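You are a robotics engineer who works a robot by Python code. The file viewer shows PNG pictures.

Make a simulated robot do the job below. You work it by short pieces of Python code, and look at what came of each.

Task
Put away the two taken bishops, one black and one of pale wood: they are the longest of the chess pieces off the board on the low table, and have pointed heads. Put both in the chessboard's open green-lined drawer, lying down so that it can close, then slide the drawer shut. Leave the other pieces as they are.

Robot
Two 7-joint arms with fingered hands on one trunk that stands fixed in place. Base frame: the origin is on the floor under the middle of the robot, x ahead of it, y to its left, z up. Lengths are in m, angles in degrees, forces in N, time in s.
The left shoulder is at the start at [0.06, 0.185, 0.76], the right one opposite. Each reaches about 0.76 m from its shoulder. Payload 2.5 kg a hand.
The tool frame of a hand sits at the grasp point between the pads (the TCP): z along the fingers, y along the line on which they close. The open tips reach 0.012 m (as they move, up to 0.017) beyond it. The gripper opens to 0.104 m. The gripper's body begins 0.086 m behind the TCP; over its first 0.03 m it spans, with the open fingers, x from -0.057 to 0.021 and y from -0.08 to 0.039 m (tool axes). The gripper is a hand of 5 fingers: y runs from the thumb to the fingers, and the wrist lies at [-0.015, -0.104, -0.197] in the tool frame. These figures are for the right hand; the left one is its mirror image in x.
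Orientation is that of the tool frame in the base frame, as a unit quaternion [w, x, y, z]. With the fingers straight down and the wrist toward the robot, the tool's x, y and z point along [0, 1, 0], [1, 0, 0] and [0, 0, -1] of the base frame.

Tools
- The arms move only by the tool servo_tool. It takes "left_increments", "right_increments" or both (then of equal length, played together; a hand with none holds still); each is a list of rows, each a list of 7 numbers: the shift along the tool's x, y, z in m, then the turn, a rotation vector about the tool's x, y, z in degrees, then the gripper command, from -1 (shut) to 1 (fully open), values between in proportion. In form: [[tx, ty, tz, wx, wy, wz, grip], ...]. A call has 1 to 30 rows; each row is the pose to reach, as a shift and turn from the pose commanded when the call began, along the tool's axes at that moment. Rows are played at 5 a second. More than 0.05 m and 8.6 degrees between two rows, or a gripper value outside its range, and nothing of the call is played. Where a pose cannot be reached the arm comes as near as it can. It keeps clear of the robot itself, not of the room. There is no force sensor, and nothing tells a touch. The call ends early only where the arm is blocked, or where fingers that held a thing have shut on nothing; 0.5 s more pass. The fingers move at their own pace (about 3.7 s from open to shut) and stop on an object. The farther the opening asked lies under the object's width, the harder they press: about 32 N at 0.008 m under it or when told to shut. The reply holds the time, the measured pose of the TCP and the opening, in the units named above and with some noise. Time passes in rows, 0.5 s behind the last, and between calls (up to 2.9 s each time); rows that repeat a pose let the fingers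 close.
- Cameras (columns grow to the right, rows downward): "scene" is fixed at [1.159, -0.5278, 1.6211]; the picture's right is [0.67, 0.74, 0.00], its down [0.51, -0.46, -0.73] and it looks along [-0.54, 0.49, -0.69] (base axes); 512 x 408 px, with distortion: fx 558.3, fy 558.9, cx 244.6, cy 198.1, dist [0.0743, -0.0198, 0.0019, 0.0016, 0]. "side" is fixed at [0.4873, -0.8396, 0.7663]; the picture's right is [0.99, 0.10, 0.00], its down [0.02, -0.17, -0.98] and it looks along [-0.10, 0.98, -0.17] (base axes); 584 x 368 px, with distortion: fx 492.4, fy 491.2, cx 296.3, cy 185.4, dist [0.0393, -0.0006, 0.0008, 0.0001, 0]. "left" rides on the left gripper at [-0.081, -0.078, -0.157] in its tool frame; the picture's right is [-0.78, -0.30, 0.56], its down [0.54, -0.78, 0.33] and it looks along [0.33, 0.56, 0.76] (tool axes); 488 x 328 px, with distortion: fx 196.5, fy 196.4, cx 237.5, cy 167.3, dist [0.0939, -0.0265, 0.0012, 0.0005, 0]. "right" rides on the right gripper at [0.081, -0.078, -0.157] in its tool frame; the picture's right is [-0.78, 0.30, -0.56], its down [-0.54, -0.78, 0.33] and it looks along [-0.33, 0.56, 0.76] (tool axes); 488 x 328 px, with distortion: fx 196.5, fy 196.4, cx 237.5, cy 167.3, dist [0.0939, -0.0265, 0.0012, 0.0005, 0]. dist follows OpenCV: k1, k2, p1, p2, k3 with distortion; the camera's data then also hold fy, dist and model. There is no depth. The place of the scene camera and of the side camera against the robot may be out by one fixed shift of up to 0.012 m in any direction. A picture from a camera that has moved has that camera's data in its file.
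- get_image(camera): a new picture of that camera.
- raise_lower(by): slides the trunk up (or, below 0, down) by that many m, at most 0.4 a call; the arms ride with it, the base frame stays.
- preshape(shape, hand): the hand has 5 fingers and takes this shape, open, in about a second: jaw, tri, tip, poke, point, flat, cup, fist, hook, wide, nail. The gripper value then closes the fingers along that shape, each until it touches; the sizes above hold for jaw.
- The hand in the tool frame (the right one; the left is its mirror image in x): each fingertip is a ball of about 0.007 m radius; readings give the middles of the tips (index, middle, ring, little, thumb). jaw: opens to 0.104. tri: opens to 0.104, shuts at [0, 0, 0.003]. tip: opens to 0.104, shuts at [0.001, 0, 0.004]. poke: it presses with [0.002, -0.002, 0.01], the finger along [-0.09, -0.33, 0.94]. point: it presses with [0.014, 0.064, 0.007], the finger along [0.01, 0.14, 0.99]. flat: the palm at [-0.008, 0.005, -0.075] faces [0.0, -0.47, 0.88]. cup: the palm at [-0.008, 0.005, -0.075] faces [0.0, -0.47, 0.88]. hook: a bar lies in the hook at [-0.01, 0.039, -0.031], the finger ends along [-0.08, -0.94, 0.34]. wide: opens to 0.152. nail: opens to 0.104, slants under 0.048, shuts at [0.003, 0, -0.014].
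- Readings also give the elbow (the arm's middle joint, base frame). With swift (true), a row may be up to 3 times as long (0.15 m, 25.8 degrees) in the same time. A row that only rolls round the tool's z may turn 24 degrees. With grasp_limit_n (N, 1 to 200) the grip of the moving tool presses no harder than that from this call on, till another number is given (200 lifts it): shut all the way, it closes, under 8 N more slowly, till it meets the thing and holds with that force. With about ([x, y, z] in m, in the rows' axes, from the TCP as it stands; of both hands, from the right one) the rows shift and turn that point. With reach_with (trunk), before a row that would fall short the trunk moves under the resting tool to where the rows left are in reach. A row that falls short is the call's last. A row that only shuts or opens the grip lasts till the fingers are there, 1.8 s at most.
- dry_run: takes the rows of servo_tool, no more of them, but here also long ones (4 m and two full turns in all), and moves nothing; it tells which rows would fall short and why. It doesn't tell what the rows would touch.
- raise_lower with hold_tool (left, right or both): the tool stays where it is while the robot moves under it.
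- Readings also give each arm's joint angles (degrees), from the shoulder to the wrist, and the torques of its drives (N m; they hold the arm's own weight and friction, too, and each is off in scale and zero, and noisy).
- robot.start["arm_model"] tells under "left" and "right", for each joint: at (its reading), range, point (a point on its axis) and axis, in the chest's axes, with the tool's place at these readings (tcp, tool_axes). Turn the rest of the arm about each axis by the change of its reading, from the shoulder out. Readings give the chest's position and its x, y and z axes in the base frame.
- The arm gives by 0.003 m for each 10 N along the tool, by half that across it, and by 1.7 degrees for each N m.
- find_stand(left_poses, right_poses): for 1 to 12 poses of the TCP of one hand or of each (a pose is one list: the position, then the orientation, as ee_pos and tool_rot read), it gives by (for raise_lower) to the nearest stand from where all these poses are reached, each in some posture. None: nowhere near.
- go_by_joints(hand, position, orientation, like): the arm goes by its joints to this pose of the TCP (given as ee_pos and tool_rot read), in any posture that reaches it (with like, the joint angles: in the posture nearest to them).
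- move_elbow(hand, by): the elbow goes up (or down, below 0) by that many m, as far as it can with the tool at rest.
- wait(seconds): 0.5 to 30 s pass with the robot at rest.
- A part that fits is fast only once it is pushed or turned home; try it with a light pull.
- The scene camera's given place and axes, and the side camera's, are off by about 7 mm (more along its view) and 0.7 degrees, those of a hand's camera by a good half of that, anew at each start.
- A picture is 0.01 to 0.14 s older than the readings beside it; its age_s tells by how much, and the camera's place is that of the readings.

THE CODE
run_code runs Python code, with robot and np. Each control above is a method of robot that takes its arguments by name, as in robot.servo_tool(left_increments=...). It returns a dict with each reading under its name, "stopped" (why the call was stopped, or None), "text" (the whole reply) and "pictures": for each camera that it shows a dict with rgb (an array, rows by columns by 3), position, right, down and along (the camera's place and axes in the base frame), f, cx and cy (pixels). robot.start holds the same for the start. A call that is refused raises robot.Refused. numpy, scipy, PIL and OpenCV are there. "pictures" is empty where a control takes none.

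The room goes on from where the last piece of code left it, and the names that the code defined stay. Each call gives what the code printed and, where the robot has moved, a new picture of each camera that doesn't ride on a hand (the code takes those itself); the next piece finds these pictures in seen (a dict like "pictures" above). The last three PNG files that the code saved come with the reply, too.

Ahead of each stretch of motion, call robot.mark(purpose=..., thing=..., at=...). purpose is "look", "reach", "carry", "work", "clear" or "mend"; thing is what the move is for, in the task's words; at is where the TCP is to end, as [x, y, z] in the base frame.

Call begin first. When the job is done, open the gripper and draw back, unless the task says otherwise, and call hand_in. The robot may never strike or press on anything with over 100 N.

Request:
begin()

```text
The code runs in /workdir/runs/start0.
time: 0.0
left_ee_pos: [0.3299, 0.3384, 0.6981]
left_tool_rot: [0.002, 0.708, 0.707, 0.0]
left_finger_gap: 0.1035
left_shape: jaw
left_fingertips: [[-0.0063, 0.0578, 0.0028], [0.0119, 0.0598, 0.0039], [0.0272, 0.0596, 0.0001], [0.0431, 0.0575, -0.0186], [0.0, -0.0587, 0.0024]]
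left_joint angles: [-22.1, 78.9, 65.0, 127.0, 88.8, -97.7, 27.0]
left_joint torques: [4.58, 5.24, 2.88, -1.52, -0.28, 0.78, 0.04]
left_elbow: [0.0554, 0.4545, 0.7255]
right_ee_pos: [0.4369, 0.0263, 0.6916]
right_tool_rot: [0.0, 0.708, 0.706, 0.0]
right_finger_gap: 0.1037
right_shape: jaw
right_fingertips: [[0.0061, 0.0579, 0.0029], [-0.0108, 0.0591, 0.0035], [-0.0279, 0.0594, 0.0004], [-0.0432, 0.0576, -0.019], [-0.0002, -0.0598, 0.002]]
right_joint angles: [109.1, 17.2, -83.2, 103.5, -106.3, 95.2, -95.4]
right_joint torques: [8.62, 1.77, 4.48, -1.19, -0.61, -0.1, -0.06]
right_elbow: [0.308, -0.2438, 0.8443]
trunk travel left (down, up): [-0.155, 0.785]
chest position: [0.0007, 0.0009, 0.759]
chest axes: [[1.0, 0.0, 0.0], [0.0, 1.0, 0.0], [0.0, 0.0, 1.0]]
at 0 s; pictures: scene, side
```

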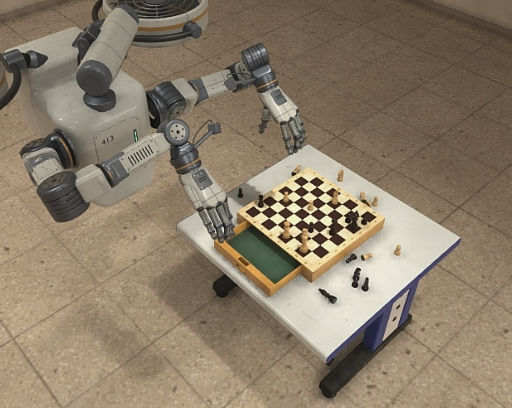

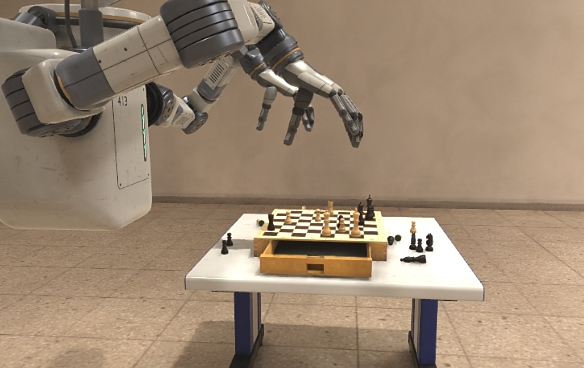

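```python
from PIL import Image
import cv2
print(robot.start.keys())
P = robot.start['pictures']
for k,v in P.items():
    print(k, {a:(b if a!='rgb' else b.shape) for a,b in v.items()})
def crop(rgb, box, s, name):
    im=Image.fromarray(rgb).crop(box); im=im.resize((im.width*s, im.height*s), Image.BICUBIC); im.save(name)
crop(P['scene']['rgb'],(170,135,470,375),4,'a.png')
crop(P['side']['rgb'],(180,180,490,310),5,'b.png')
L=robot.get_image(camera='left'); R=robot.get_image(camera='right')
print(L.keys(), L['pictures'].keys())
im=np.vstack([L['pictures']['left']['rgb'],R['pictures']['right']['rgb']])
Image.fromarray(im).resize((976,1312),Image.BICUBIC).save('c.png')
print(robot.start['arm_model'])
```

```text
dict_keys(['stopped', 'text', 'time', 'left_ee_pos', 'left_tool_rot', 'left_finger_gap', 'left_shape', 'left_fingertips', 'left_joint angles', 'left_joint torques', 'left_elbow', 'right_ee_pos', 'right_tool_rot', 'right_finger_gap', 'right_shape', 'right_fingertips', 'right_joint angles', 'right_joint torques', 'right_elbow', 'trunk travel left (down, up)', 'chest position', 'chest axes', 'pictures', 'arm_model'])
scene {'position': array([ 1.159 , -0.5278,  1.6211]), 'right': array([0.6692, 0.7431, 0.    ]), 'down': array([ 0.5091, -0.4585, -0.7284]), 'along': array([-0.5412,  0.4874, -0.6852]), 'f': 558.3, 'cx': 244.6, 'cy': 198.1, 'fy': 558.9, 'dist': array([ 0.0743, -0.0198,  0.0019,  0.0016,  0.    ]), 'model': 'radial', 'age_s': 0.075, 'rgb': (408, 512, 3)}
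right {'position': array([0.3593, 0.1079, 0.8495]), 'right': array([ 0.2954, -0.7766,  0.5565]), 'down': array([-0.7771, -0.534 , -0.3329]), 'along': array([ 0.5557, -0.3342, -0.7612]), 'f': 196.5, 'cx': 237.5, 'cy': 167.3, 'fy': 196.4, 'dist': array([ 0.0939, -0.0265,  0.0012,  0.0005,  0.    ]), 'model': 'radial', 'age_s': 0.043, 'rgb': (328, 488, 3)}
left {'position': array([0.2508, 0.2589, 0.8552]), 'right': array([-0.298 , -0.7751, -0.5571]), 'down': array([-0.7753,  0.537 , -0.3326]), 'along': array([ 0.557 ,  0.3328, -0.7609]), 'f': 196.5, 'cx': 237.5, 'cy': 167.3, 'fy': 196.4, 'dist': array([ 0.0939, -0.0265,  0.0012,  0.0005,  0.    ]), 'model': 'radial', 'age_s': 0.041, 'rgb': (328, 488, 3)}
side {'position': array([ 0.4873, -0.8396,  0.7663]), 'right': array([0.9946, 0.1041, 0.    ]), 'down': array([ 0.0179, -0.1715, -0.985 ]), 'along': array([-0.1025,  0.9797, -0.1724]), 'f': 492.4, 'cx': 296.3, 'cy': 185.4, 'fy': 491.2, 'dist': array([ 0.0393, -0.0006,  0.0008,  0.0001,  0.    ]), 'model': 'radial', 'age_s': 0.096, 'rgb': (368, 584, 3)}
dict_keys(['stopped', 'text', 'taken', 'pictures']) dict_keys(['left'])
{'left': {'at': [-22.07, 78.88, 65.0, 127.04, 88.77, -97.73, 27.01], 'range': [[-66.0, 170.0], [-23.0, 147.0], [-147.0, 147.0], [2.0, 144.0], [-164.0, 164.0], [-115.0, 115.0], [-172.0, 172.0]], 'point': [[0.06, 0.1262, 0.0], [0.06, 0.185, 0.0], [0.0541, 0.2645, -0.0145], [0.055, 0.4534, -0.0349], [0.1144, 0.4336, 0.0234], [0.2245, 0.3538, 0.1363], [0.2576, 0.3537, 0.0924]], 'axis': [[0.0, -1.0, 0.0], [0.9267, 0.0, -0.3757], [0.0724, -0.9812, 0.1787], [0.6841, -0.0815, -0.7248], [-0.6229, 0.4516, -0.6388], [-0.3646, -0.89, -0.2737], [-0.602, 0.0011, 0.7985]], 'slides': [False, False, False, False, False, False, False], 'tcp': [0.329, 0.3386, -0.0609], 'tool_axes':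 [[0.0022, 1.0, 0.0003], [1.0, -0.0022, 0.0002], [0.0002, 0.0003, -1.0]]}, 'right': {'at': [109.08, 17.22, -83.17, 103.54, -106.35, 95.23, -95.38], 'range': [[-66.0, 170.0], [-23.0, 147.0], [-147.0, 147.0], [2.0, 144.0], [-164.0, 164.0], [-115.0, 115.0], [-172.0, 172.0]], 'point': [[0.06, -0.1262, 0.0], [0.06, -0.185, 0.0], [0.1331, -0.209, 0.0253], [0.3085, -0.246, 0.0885], [0.3289, -0.1648, 0.1063], [0.3326, 0.0105, 0.1292], [0.3657, 0.0105, 0.0853]], 'axis': [[0.0, -1.0, 0.0], [0.3269, 0.0, -0.9451], [0.9027, -0.296, 0.3123], [-0.3579, -0.1137, 0.9268], [0.0208, 0.9913, 0.1296], [-0.7951, 0.095, -0.599], [0.6017, -0.0001, -0.7987]], 'slides': [False, False, False, False, False, False, False], 'tcp': [0.437, 0.0255, -0.068], 'tool_axes': [[0.0011, 1.0, 0.0007], [1.0, -0.0011, -0.0001], [-0.0001, 0.0007, -1.0]]}}
at 0 s; pictures: a.png, b.png, c.png
```

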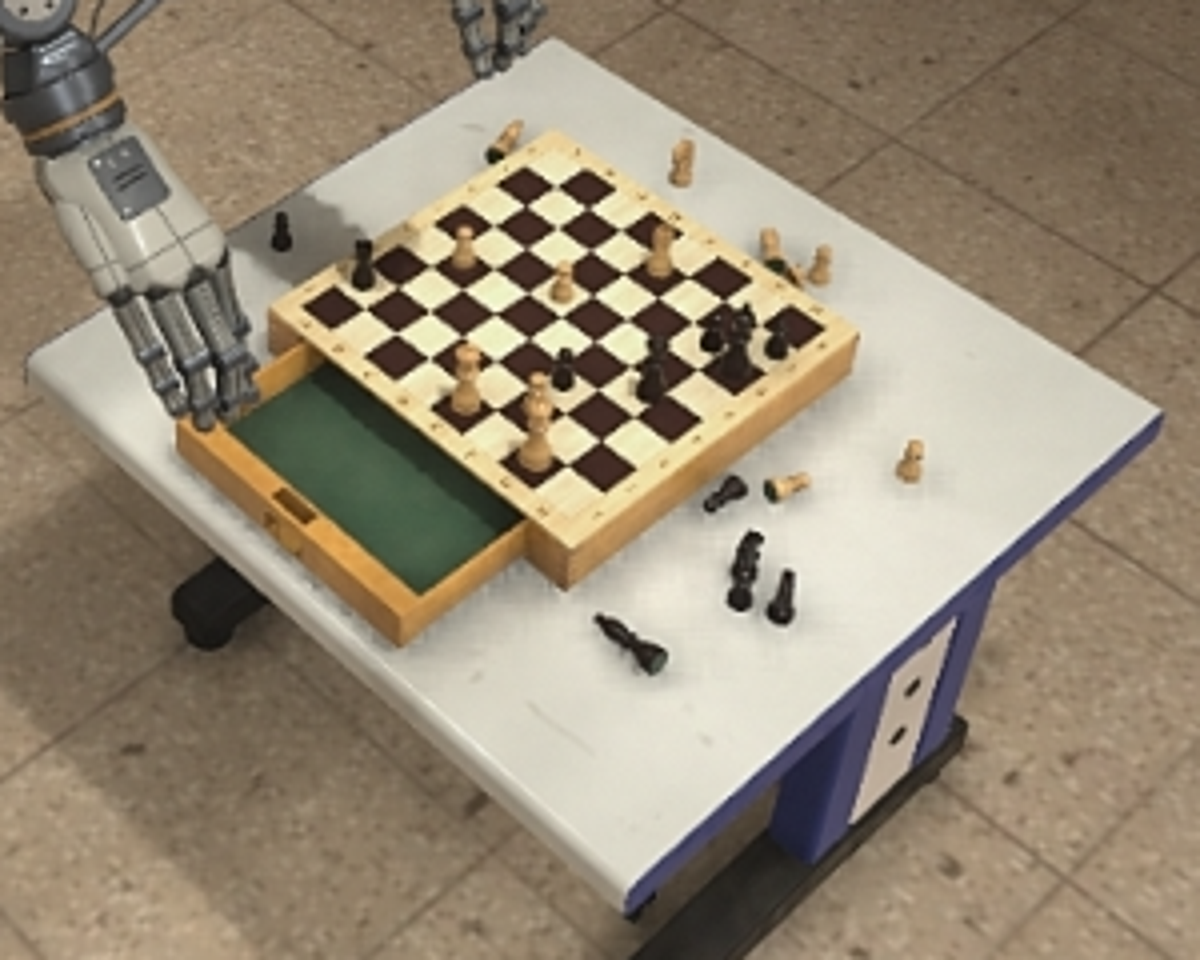

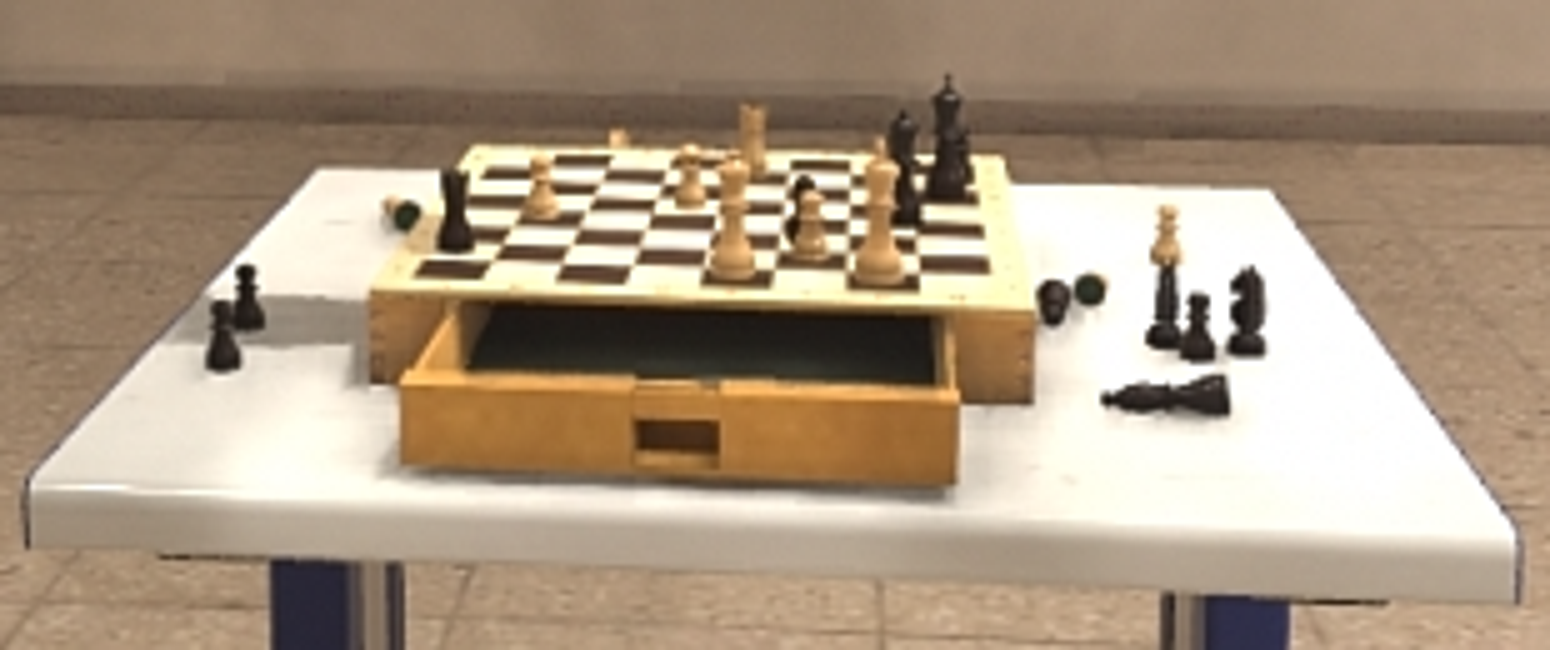

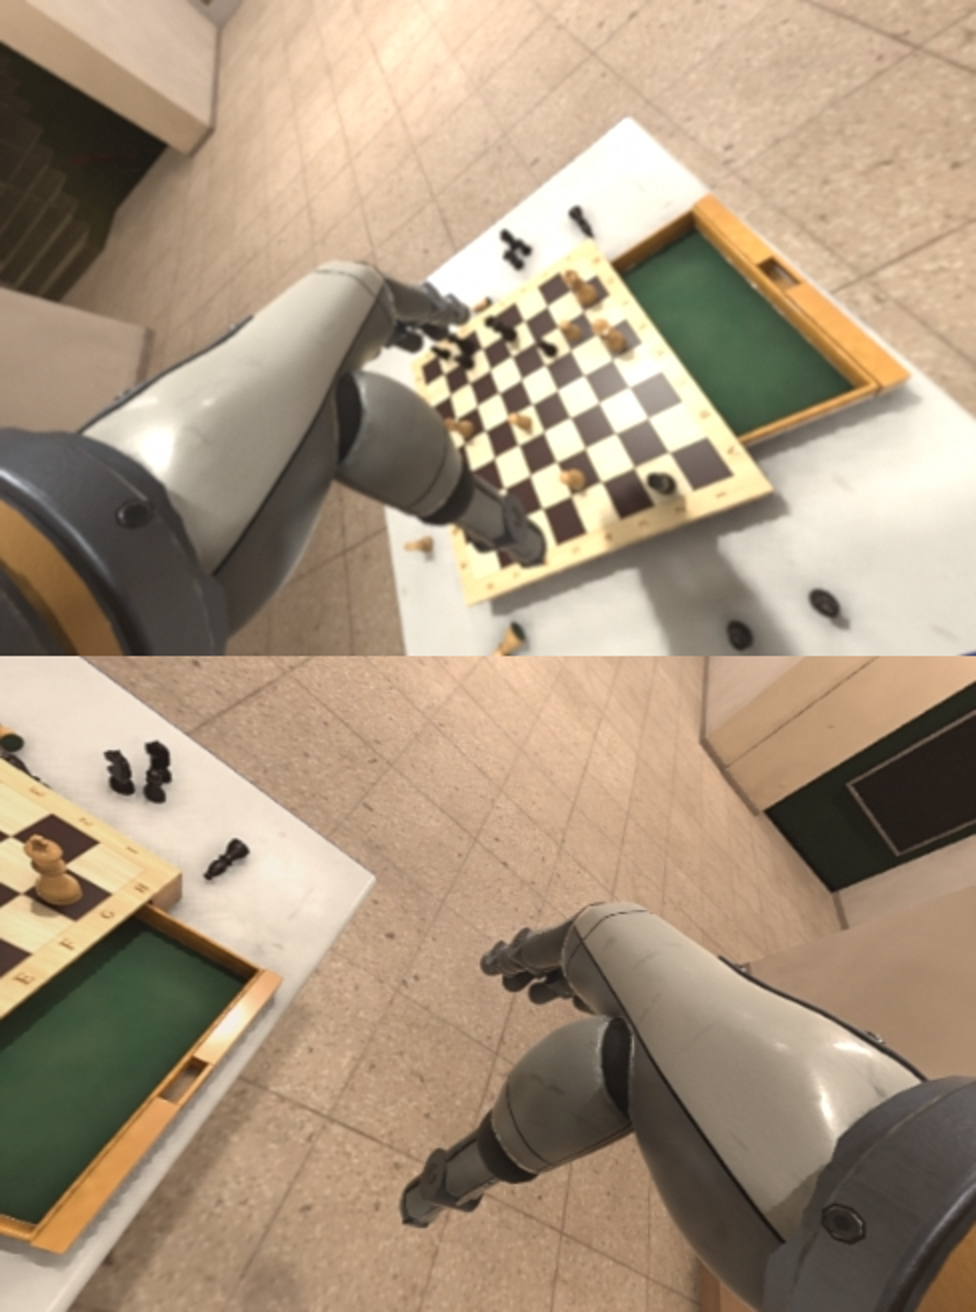

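```python
def grab(cam,n=8):
    ps=[robot.get_image(camera=cam)['pictures'][cam] for _ in range(n)]
    d=dict(ps[-1]); d['rgb']=np.mean([p['rgb'].astype(float) for p in ps],0).round().astype(np.uint8)
    for k in ('position','right','down','along'):
        d[k]=np.mean([np.array(p[k]) for p in ps],0)
    return d
def KD(c): return np.array([[c['f'],0,c['cx']],[0,c['fy'],c['cy']],[0,0,1.]]), np.array(c['dist'],float)
def Rm(c):
    M=np.array([c['right'],c['down'],c['along']],float); u,_,vt=np.linalg.svd(M); return u@vt
def ray(c,uv):
    K,D=KD(c); n=cv2.undistortPoints(np.array([[uv]],float),K,D)[0,0]
    d=Rm(c).T@np.array([n[0],n[1],1]); return np.array(c['position'],float), d/np.linalg.norm(d)
def proj(c,X):
    K,D=KD(c); X=np.atleast_2d(np.array(X,float)); Y=(X-np.array(c['position']))@Rm(c).T
    return cv2.projectPoints(Y,np.zeros(3),np.zeros(3),K,D)[0][:,0]
def onz(c,uv,z):
    o,d=ray(c,uv); return o+d*(z-o[2])/d[2]
def tri(obs):
    A=np.zeros((3,3));b=np.zeros(3)
    for c,uv in obs:
        o,d=ray(c,uv);M=np.eye(3)-np.outer(d,d);A+=M;b+=M@o
    X=np.linalg.solve(A,b)
    return X,[np.round(proj(c,X)[0]-uv,1) for c,uv in obs]
from PIL import ImageDraw
def gcrop(c,box,s,name=None,step=10,pts=None,gamma=1.0):
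    rgb=c['rgb'] if isinstance(c,dict) else c
    if gamma!=1: rgb=(255*(rgb/255.)**gamma).astype(np.uint8)
    im=Image.fromarray(rgb).crop(box); im=im.resize((im.width*s, im.height*s), Image.BICUBIC)
    dr=ImageDraw.Draw(im)
    for u in range((box[0]+step-1)//step*step,box[2],step):
        x=(u-box[0]+.5)*s; dr.line([(x,0),(x,8)],fill=(255,0,0)); dr.text((x-8,9),str(u),fill=(255,0,0))
        for v in range((box[1]+step-1)//step*step,box[3],step):
            y=(v-box[1]+.5)*s; dr.rectangle([x-1,y-1,x,y],fill=(0,160,255))
    for v in range((box[1]+step-1)//step*step,box[3],step):
        y=(v-box[1]+.5)*s; dr.line([(0,y),(8,y)],fill=(255,0,0)); dr.text((9,y-5),str(v),fill=(255,0,0))
    if pts is not None:
        for u,v in pts:
            x=(u-box[0]+.5)*s;y=(v-box[1]+.5)*s; dr.ellipse([x-2,y-2,x+2,y+2],fill=(255,0,255))
    if name: im.save(name)
    return im
C0={k:grab(k) for k in ('scene','side','left','right')}
gcrop(C0['scene'],(280,150,410,270),9,'a.png')
gcrop(C0['left'],(180,200,300,328),8,'b.png')
gcrop(C0['scene'],(300,235,410,315),10,'c.png',gamma=.7)
np.set_printoptions(precision=4,suppress=True)
```

```text
at 0 s; pictures: a.png, b.png, c.png
```

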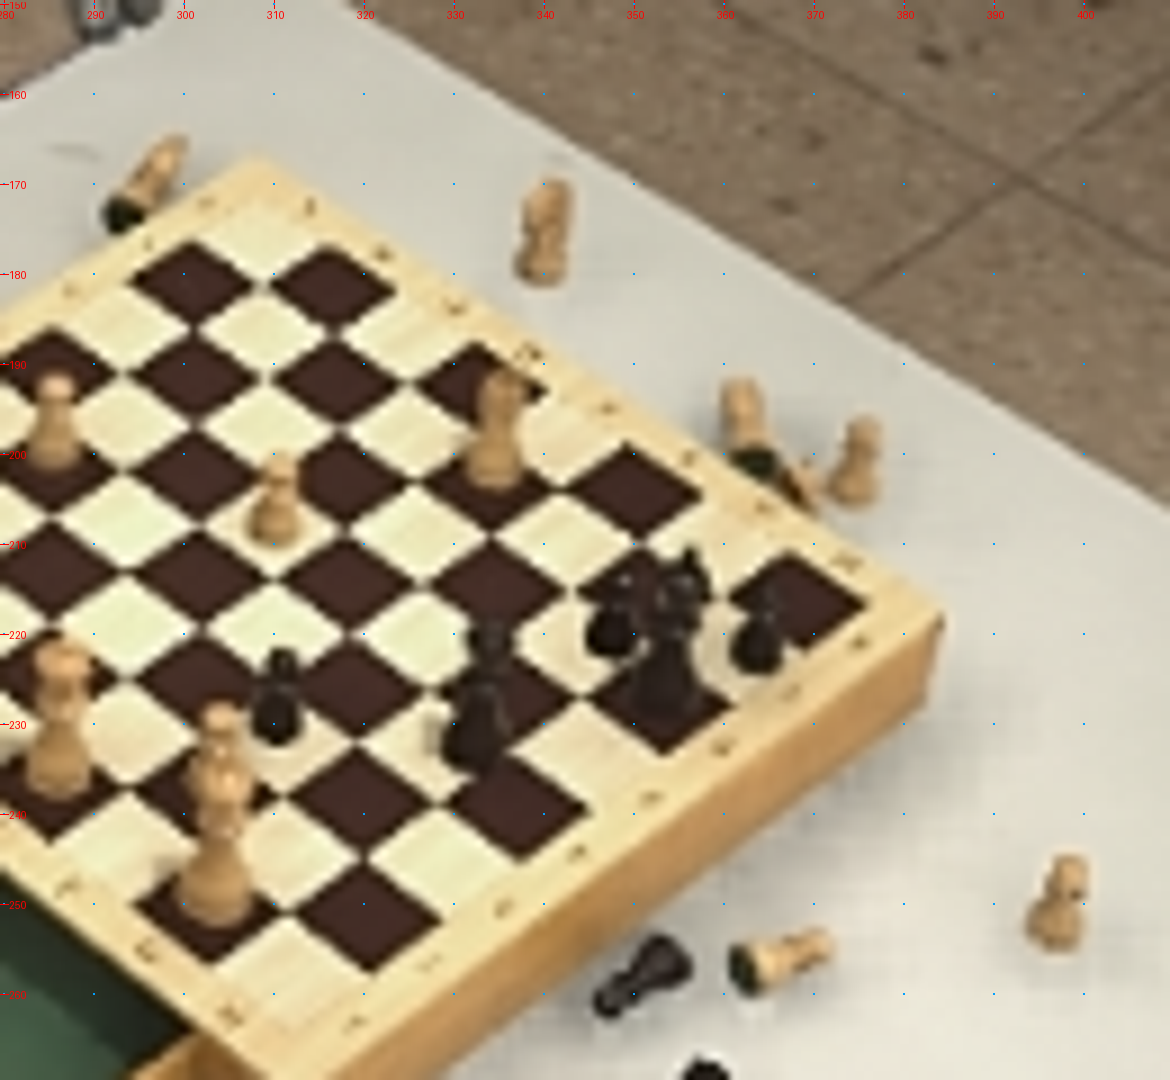

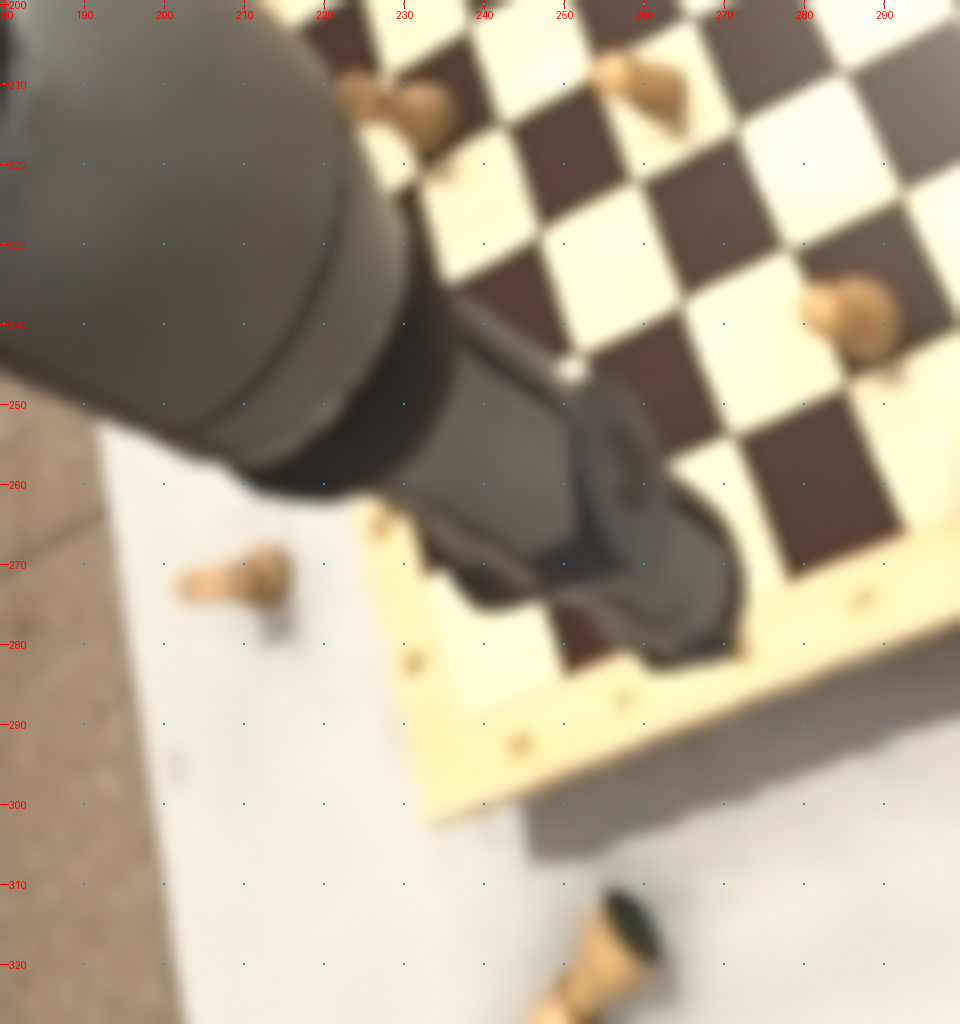

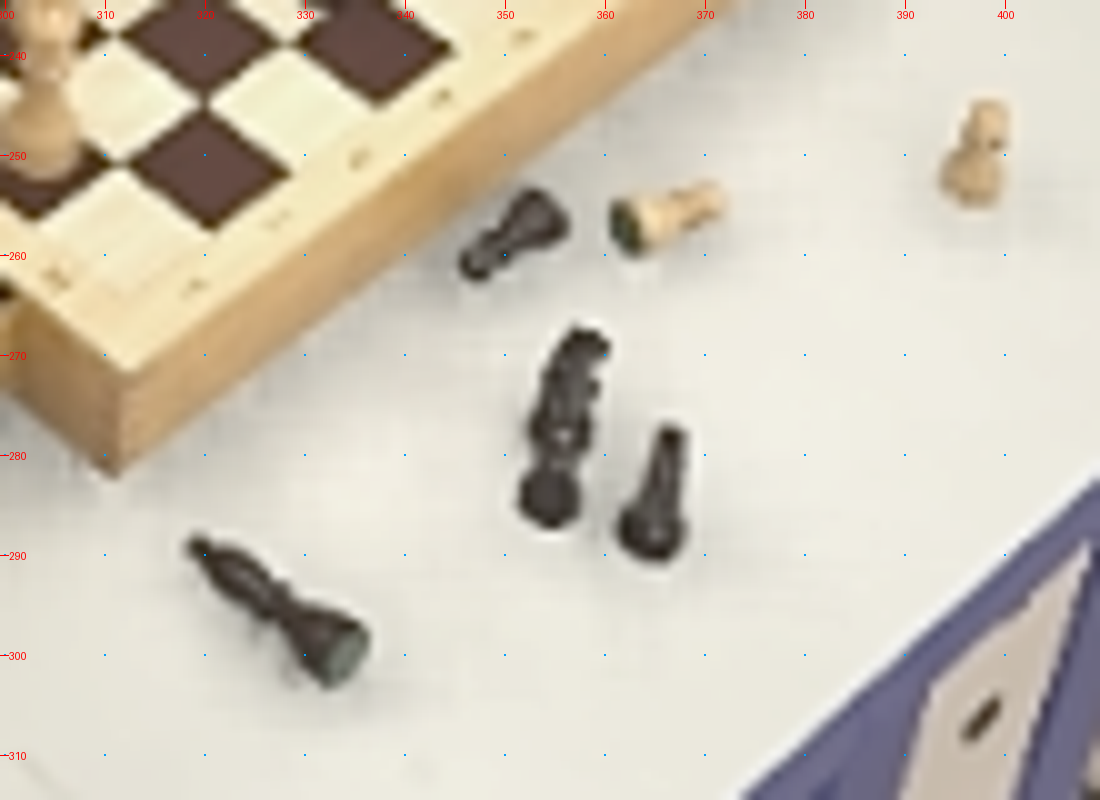

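```python
gcrop(C0['scene'],(205,155,395,305),7,'a.png')
gcrop(C0['side'],(245,190,395,285),9,'b.png')
gcrop(C0['left'],(200,85,465,310),5,'c.png')
```

```text
at 0 s; pictures: a.png, b.png, c.png
```

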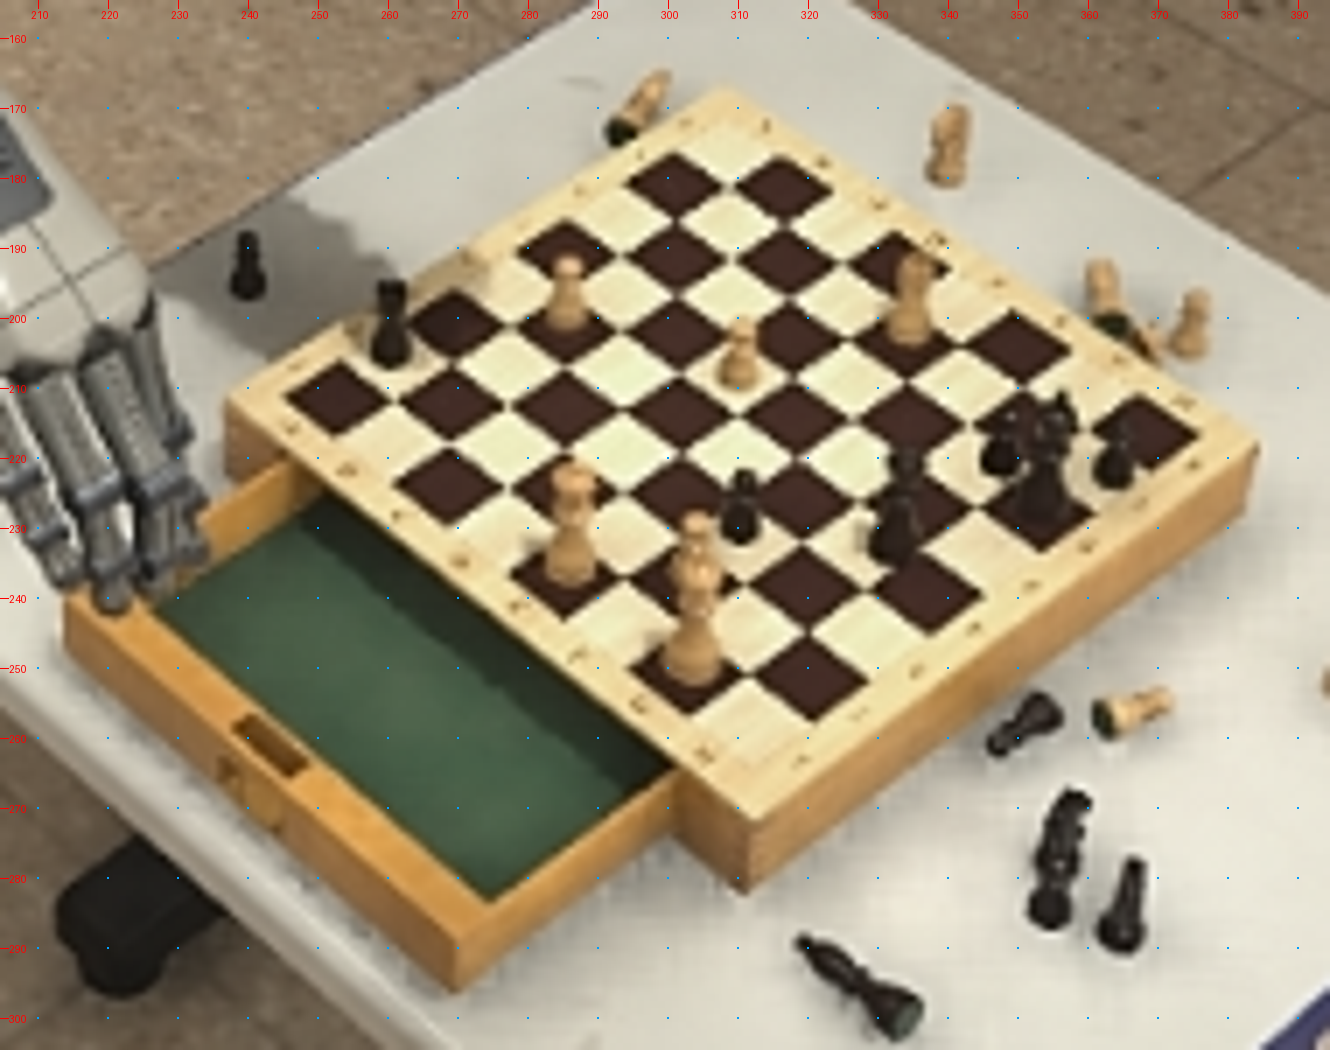

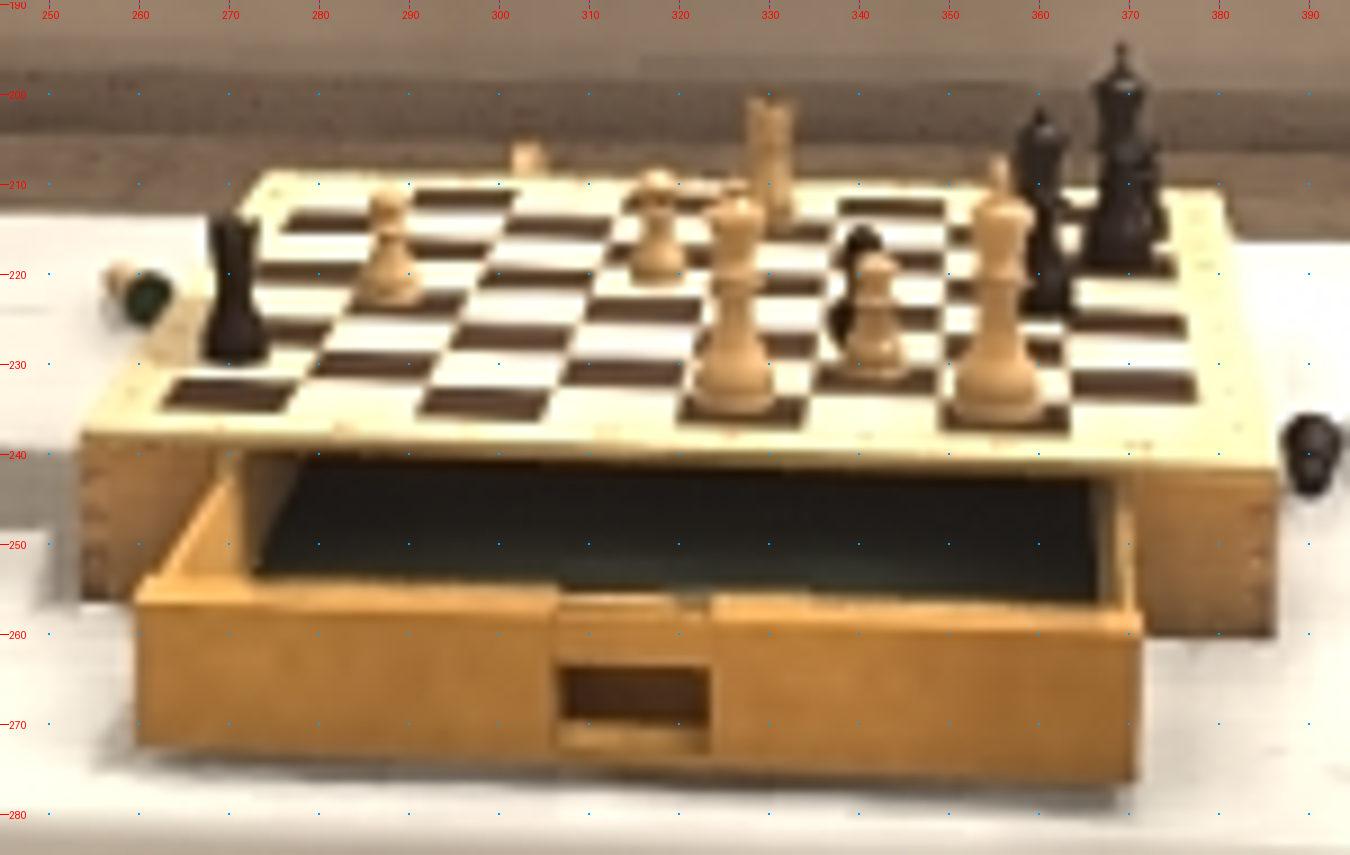

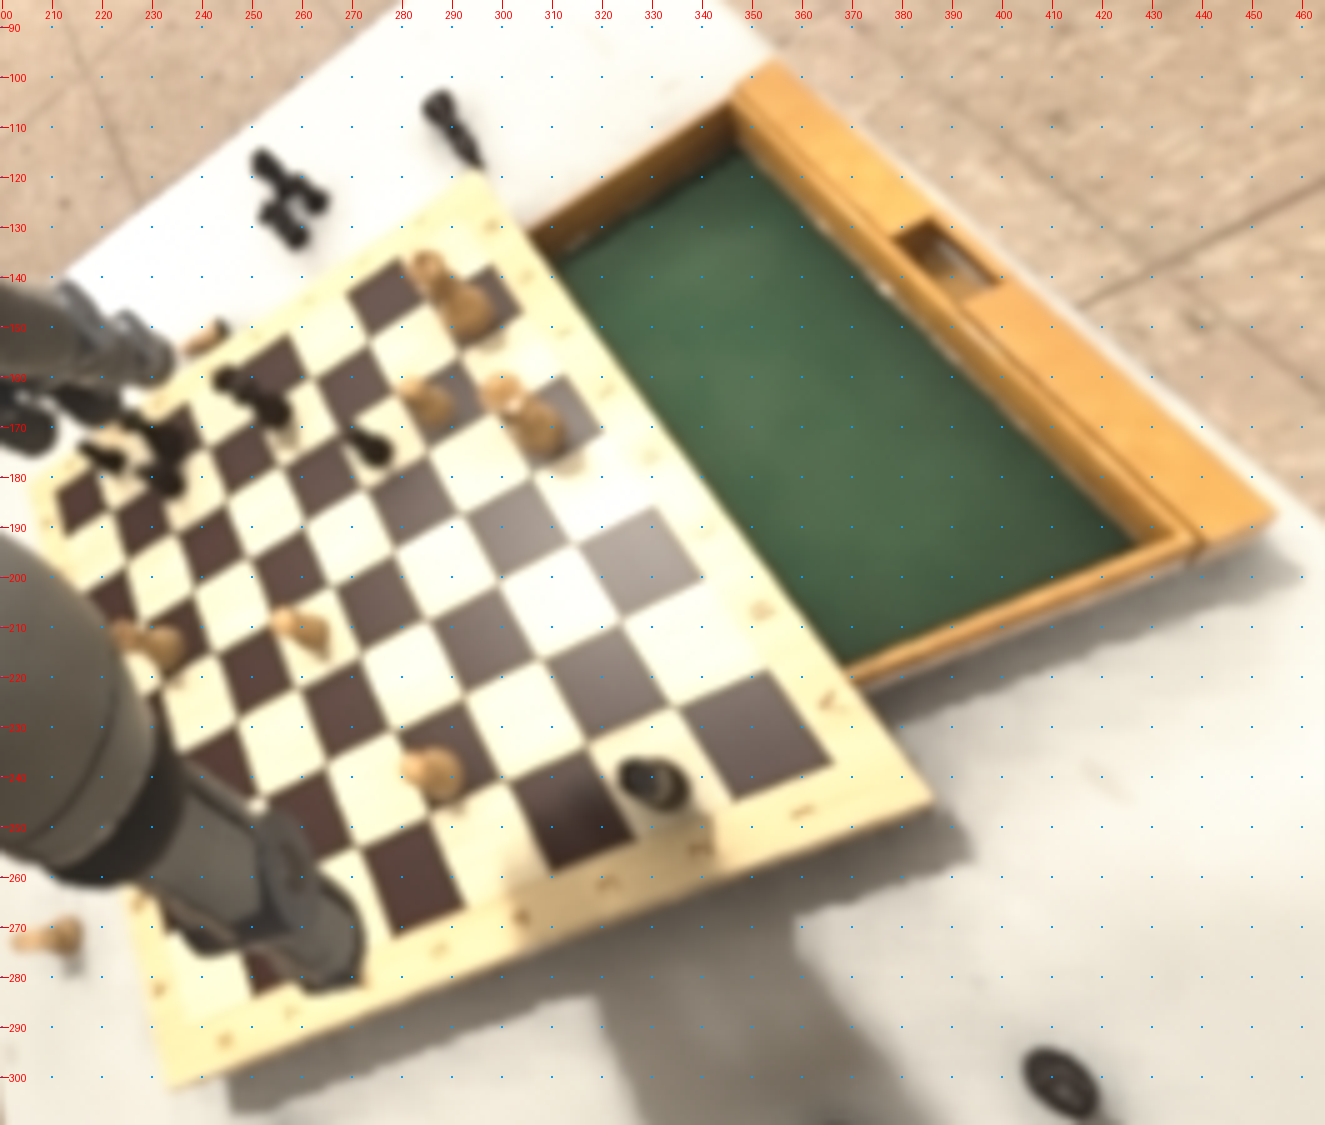

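```python
gcrop(C0['right'],(0,30,200,170),7,'a.png')
gcrop(C0['right'],(0,140,160,328),6,'b.png')
```

```text
at 0 s; pictures: a.png, b.png
```

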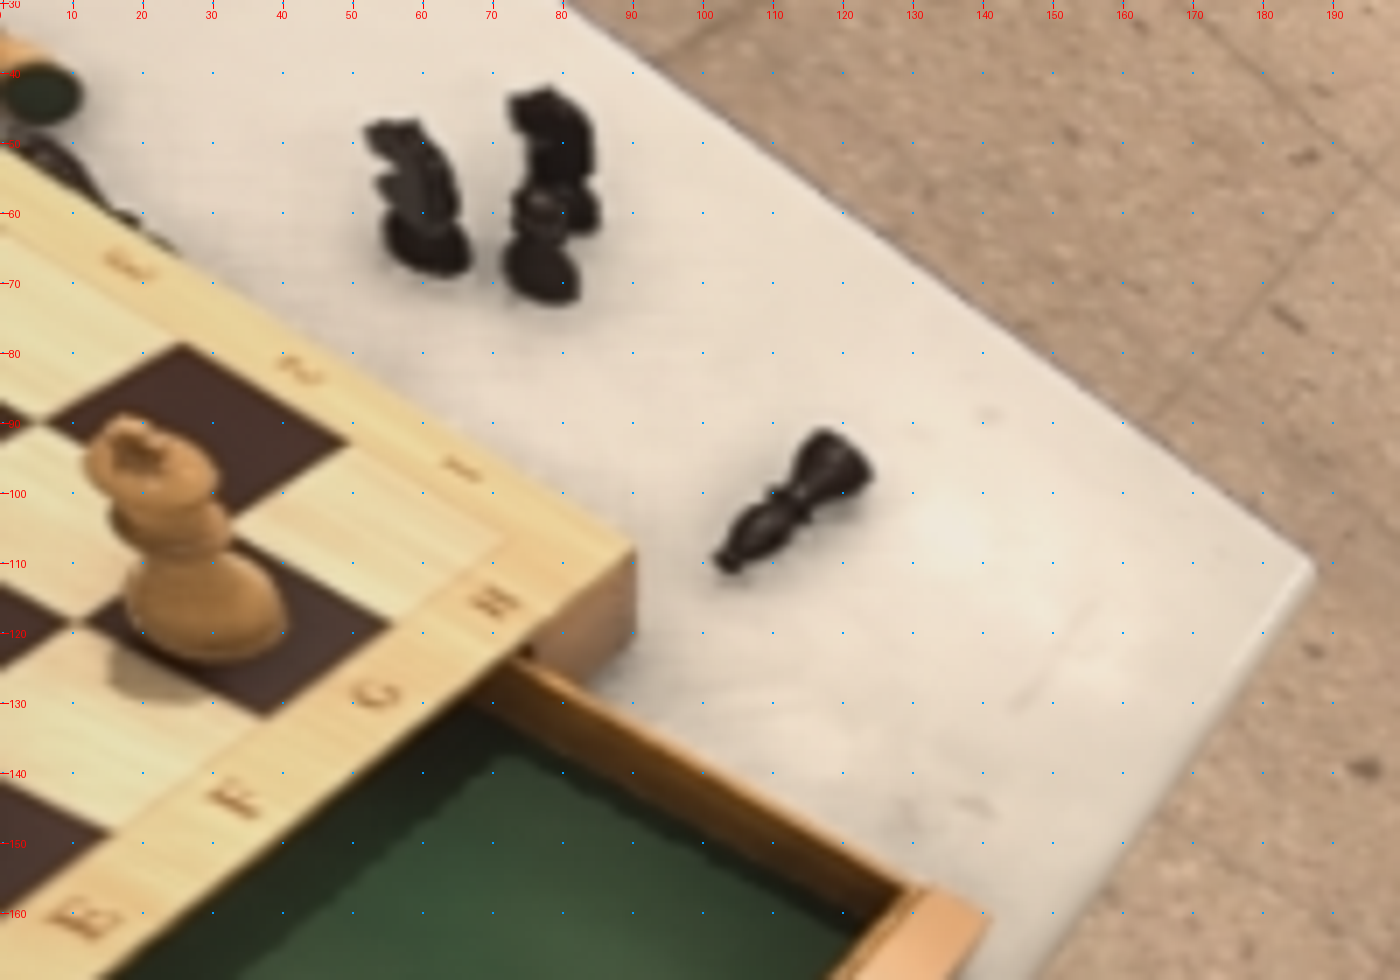

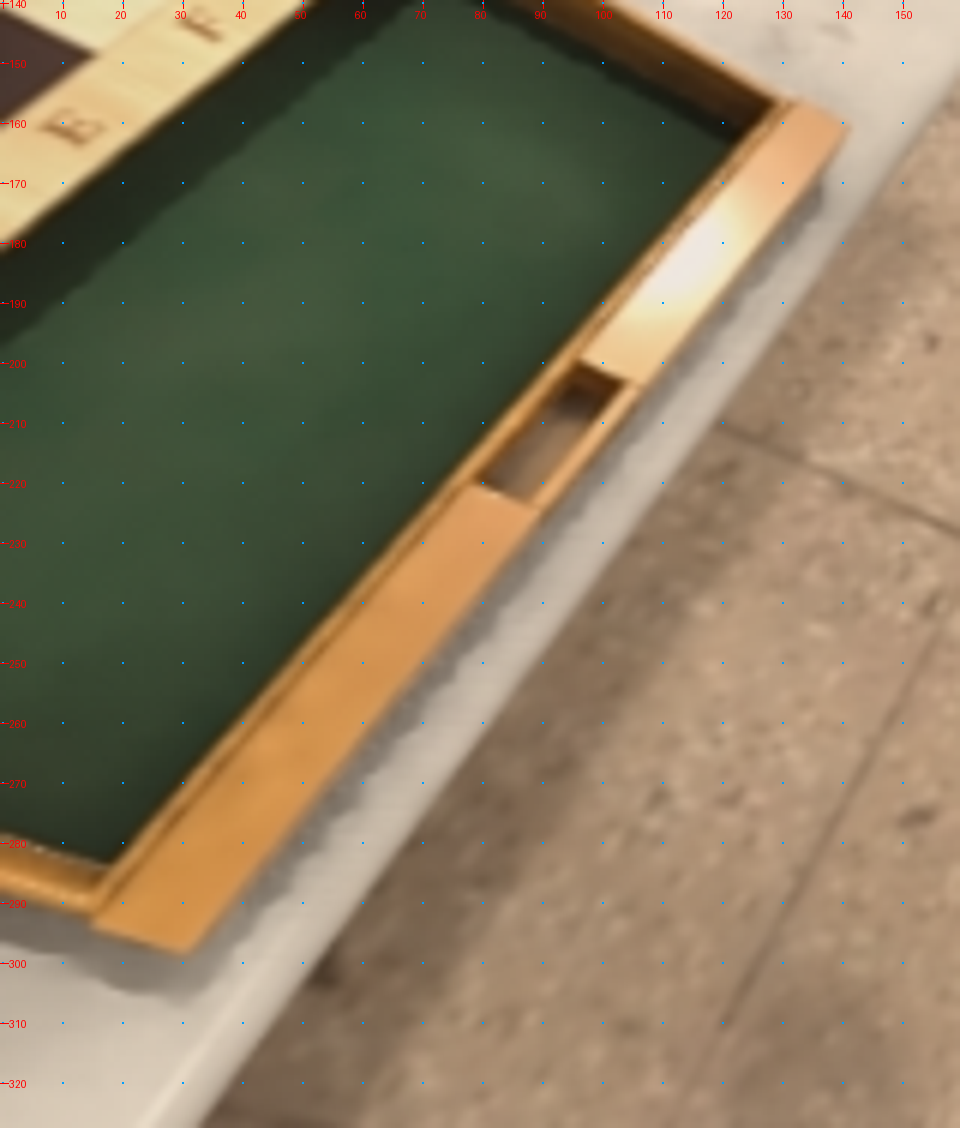

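```python
from scipy.optimize import least_squares
from scipy.spatial.transform import Rotation as Rot, Slerp
G={'scene':{(0,0):(245,211.3),(1,0):(252.3,217),(0,1):(253,206),(8,8):(375.8,216.7),(7,0):(302.8,256.8),(8,1):(320.7,257.7),(8,2):(328.5,251.8),(0,7):(300.8,176.3),(1,8):(315.8,176.8),(1,7):(308.5,181.3)},
'left':{(0,0):(366.5,237.2),(0,1):(346.5,245),(1,0):(353,218.5),(1,1):(334.6,226),(7,0):(298,137.5),(8,1):(280,136),(8,2):(268.7,143.5),(8,8):(210,183.5),(0,5):(278,272),(0,7):(250,284)},
'right':{(8,1):(49.5,92.7),(8,2):(25.7,78.5),(7,0):(56,119),(6,0):(37.7,132),(6,1):(10.3,118.6),(7,2):(5,90),(5,0):(15.7,148.7)},
'side':{(0,0):(262,235),(1,0):(276.3,235.5),(2,0):(290.7,236),(3,0):(305,236.3),(4,0):(319.7,236.8),(5,0):(334,237.2),(6,0):(348.8,237.6),(7,0):(363.4,238),(8,1):(377.5,234.4),(8,2):(377,230.7),(1,8):(290.5,210.5)}}
F={'b00':{'scene':(236.6,211.3),'side':(253.3,237.5),'left':(386.5,244.2)},
'b80':{'scene':(312,271.7),'side':(386.5,241.4),'left':(295.3,118.3),'right':(90.3,108)},
'b88':{'scene':(384.4,217.8),'side':(380,210.8)},
'b08':{'scene':(308,166.5),'side':(274,208.5),'left':(233.3,302.7)},
'b80low':{'scene':(310.8,282.5),'side':(386.2,260.3),'right':(90.5,119.5)},
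'dR':{'scene':(270,286.8),'side':(371.4,259.7),'left':(354.3,96),'right':(141.2,160.7)},
'dL':{'side':(259.5,256.3),'left':(455.3,187),'right':(30.5,298.5)},
'dRlow':{'scene':(269.6,296.5),'side':(370.8,276.5)},
'bbtip':{'scene':(318.3,288.3),'right':(102,111),'side':(400,259.3),'left':(296,118)},
}
def adj(c,p):
    d=dict(c); R=Rot.from_rotvec(p[3:]).as_matrix(); M=Rm(c)@R.T
    d['position']=np.array(c['position'])+p[:3]; d['right'],d['down'],d['along']=M; return d
names=['scene','side','left','right']
def gridpt(b,ij):
    c,s=np.cos(b[3]),np.sin(b[3]); i,j=ij[0]-4,ij[1]-4
    return np.array([b[0]+b[4]*(c*i-s*j),b[1]+b[4]*(s*i+c*j),b[2]])
for k,v in F.items(): print(k,tri([(C0[n],uv) for n,uv in v.items()]))
def solve(G):
    def res(x):
        b=x[:5]; r=[]; cs={n:adj(C0[n],x[5+6*i:11+6*i]) for i,n in enumerate(names)}
        for i,n in enumerate(names):
            p=x[5+6*i:11+6*i]; sp,sr=(0.008,0.6) if i<2 else (0.003,0.35)
            r+=list(p[:3]/sp)+list(np.degrees(p[3:])/sr)
            r+=list(((proj(cs[n],[gridpt(b,ij) for ij in G[n]])-np.array(list(G[n].values())))/0.35).ravel())
        for j,(k,v) in enumerate(F.items()):
            for n,uv in v.items(): r+=list((proj(cs[n],x[29+3*j:32+3*j])[0]-uv)/0.6)
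        return np.array(r)
    x0=np.r_[.45,.27,.5,0,.03,np.zeros(24),np.concatenate([tri([(C0[n],uv) for n,uv in v.items()])[0] for v in F.values()])]
    s=least_squares(res,x0,x_scale='jac'); return s
s=solve(G); x=s.x
print(x[:5],np.degrees(x[3]),s.cost,len(s.fun))
print(np.sqrt(np.diag(np.linalg.inv(s.jac.T@s.jac)))[:5])
C={n:adj(C0[n],x[5+6*i:11+6*i]) for i,n in enumerate(names)}
for i,n in enumerate(names): print(n,x[5+6*i:8+6*i],np.degrees(x[8+6*i:11+6*i]))
for j,k in enumerate(F): print(k,x[29+3*j:32+3*j])
```

```text
b00 (array([0.2682, 0.2488, 0.4518]), [array([1.6, 0.9]), array([-2.1, -0.8]), array([ 1.1, -0.7])])
b80 (array([0.5722, 0.2472, 0.4507]), [array([1.2, 0.7]), array([-2.4, -0.1]), array([-0.7, -0.8]), array([1.1, 0.9])])
b88 (array([0.5782, 0.5456, 0.4559]), [array([0.6, 1.3]), array([-1.1, -0.9])])
b08 (array([0.2715, 0.5503, 0.4552]), [array([0.8, 1.5]), array([-1.7, -1.1]), array([-0.3, -0.3])])
b80low (array([0.574 , 0.2468, 0.4077]), [array([1.5, 0.5]), array([-1.8, -0.6]), array([1.7, 0.9])])
dR (array([0.533 , 0.1302, 0.4461]), [array([1.4, 1.4]), array([-2.9, -0.6]), array([-0.1, -1.3]), array([-0. ,  0.3])])
dL (array([0.3049, 0.1333, 0.4436]), [array([-1.7, -0.2]), array([-0.9, -0.2]), array([ 2. , -2.5])])
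dRlow (array([0.5356, 0.1241, 0.4137]), [array([0.4, 1.2]), array([-1.3, -1. ])])
bbtip (array([0.6025, 0.2444, 0.4109]), [array([1.3, 0.8]), array([1.3, 0.6]), array([-2.7, -0.2]), array([-0.5, -0.5])])
[ 0.423   0.4029  0.4487 -0.0096  0.0339] -0.5506894523602265 24.308036953305102 156
[0.0025 0.003  0.0032 0.0034 0.0002]
scene [-0.002   0.0007 -0.0051] [ 0.0069 -0.151  -0.2635]
side [-0.0037 -0.0044 -0.0017] [ 0.0226  0.1754 -0.0527]
left [-0.0001  0.0014  0.0045] [-0.1611 -0.034   0.0425]
right [ 0.0009 -0.0009 -0.0035] [-0.143  -0.1561  0.2577]
b00 [0.2684 0.2508 0.4475]
b80 [0.5743 0.2481 0.4476]
b88 [0.5793 0.5524 0.4492]
b08 [0.2713 0.5575 0.4488]
b80low [0.5755 0.2488 0.4028]
dR [0.5352 0.1298 0.4435]
dL [0.3046 0.1313 0.4422]
dRlow [0.5352 0.1304 0.4061]
bbtip [0.6047 0.2454 0.4075]
at 0 s; pictures: none, as the robot has not moved
```

```python
B=x[:5].copy()
def ortho(c,z,xr,yr,res=0.0005,name=None,step=0.02,gamma=1.0,pts=None):
    xs=np.arange(xr[0],xr[1],res); ys=np.arange(yr[1],yr[0],-res)
    X,Y=np.meshgrid(xs,ys); Pp=np.c_[X.ravel(),Y.ravel(),np.full(X.size,z)]
    Yc=(Pp-np.array(c['position']))@Rm(c).T
    a=Yc[:,0]/Yc[:,2];b=Yc[:,1]/Yc[:,2];r2=a*a+b*b;k1,k2,p1,p2,k3=c['dist']
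    f=1+k1*r2+k2*r2**2
    u=c['f']*(a*f+2*p1*a*b+p2*(r2+2*a*a))+c['cx']; v=c['fy']*(b*f+p1*(r2+2*b*b)+2*p2*a*b)+c['cy']
    bad=(Yc[:,2]<=0)|(r2>3); u[bad]=-10
    im=cv2.remap(c['rgb'],u.reshape(X.shape).astype('f4'),v.reshape(X.shape).astype('f4'),cv2.INTER_CUBIC)
    if gamma!=1: im=(255*(im/255.)**gamma).astype(np.uint8)
    im=Image.fromarray(im); dr=ImageDraw.Draw(im)
    for xx in np.arange(np.ceil(xr[0]/step)*step,xr[1],step):
        px=(xx-xr[0])/res; dr.text((px-10,2),'%.2f'%xx,fill=(255,0,0))
        for yy in np.arange(np.ceil(yr[0]/step)*step,yr[1],step):
            py=(yr[1]-yy)/res; dr.rectangle([px-1,py-1,px,py],fill=(0,160,255))
    for yy in np.arange(np.ceil(yr[0]/step)*step,yr[1],step):
        dr.text((2,(yr[1]-yy)/res-5),'%.2f'%yy,fill=(255,0,0))
    if pts is not None:
        for p in pts:
            px=(p[0]-xr[0])/res;py=(yr[1]-p[1])/res; dr.ellipse([px-3,py-3,px+3,py+3],fill=(255,0,255))
    if name: im.save(name)
    return im
ortho(C['scene'],0.412,(0.05,0.85),(0.05,0.75),0.0006,'a.png',0.05)
ortho(C['left'],0.412,(0.1,0.45),(0.35,0.7),0.0004,'b.png')
ortho(C['right'],0.412,(0.5,0.8),(0.1,0.4),0.0004,'c.png')
print(tri([(C['scene'],(293.3,173.3)),(C['side'],(260.9,222.8)),(C['left'],(258.7,315.3))]))
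print(tri([(C['scene'],(299.6,164.7)),(C['side'],(256.5,221))]))
```

```text
(array([0.2365, 0.5294, 0.4126]), [array([0.1, 0.4]), array([-0.1, -0.3]), array([-0. ,  0.3])])
(array([0.2124, 0.5858, 0.4032]), [array([0.1, 0.2]), array([-0.3, -0.2])])
at 0 s; pictures: a.png, b.png, c.png
```

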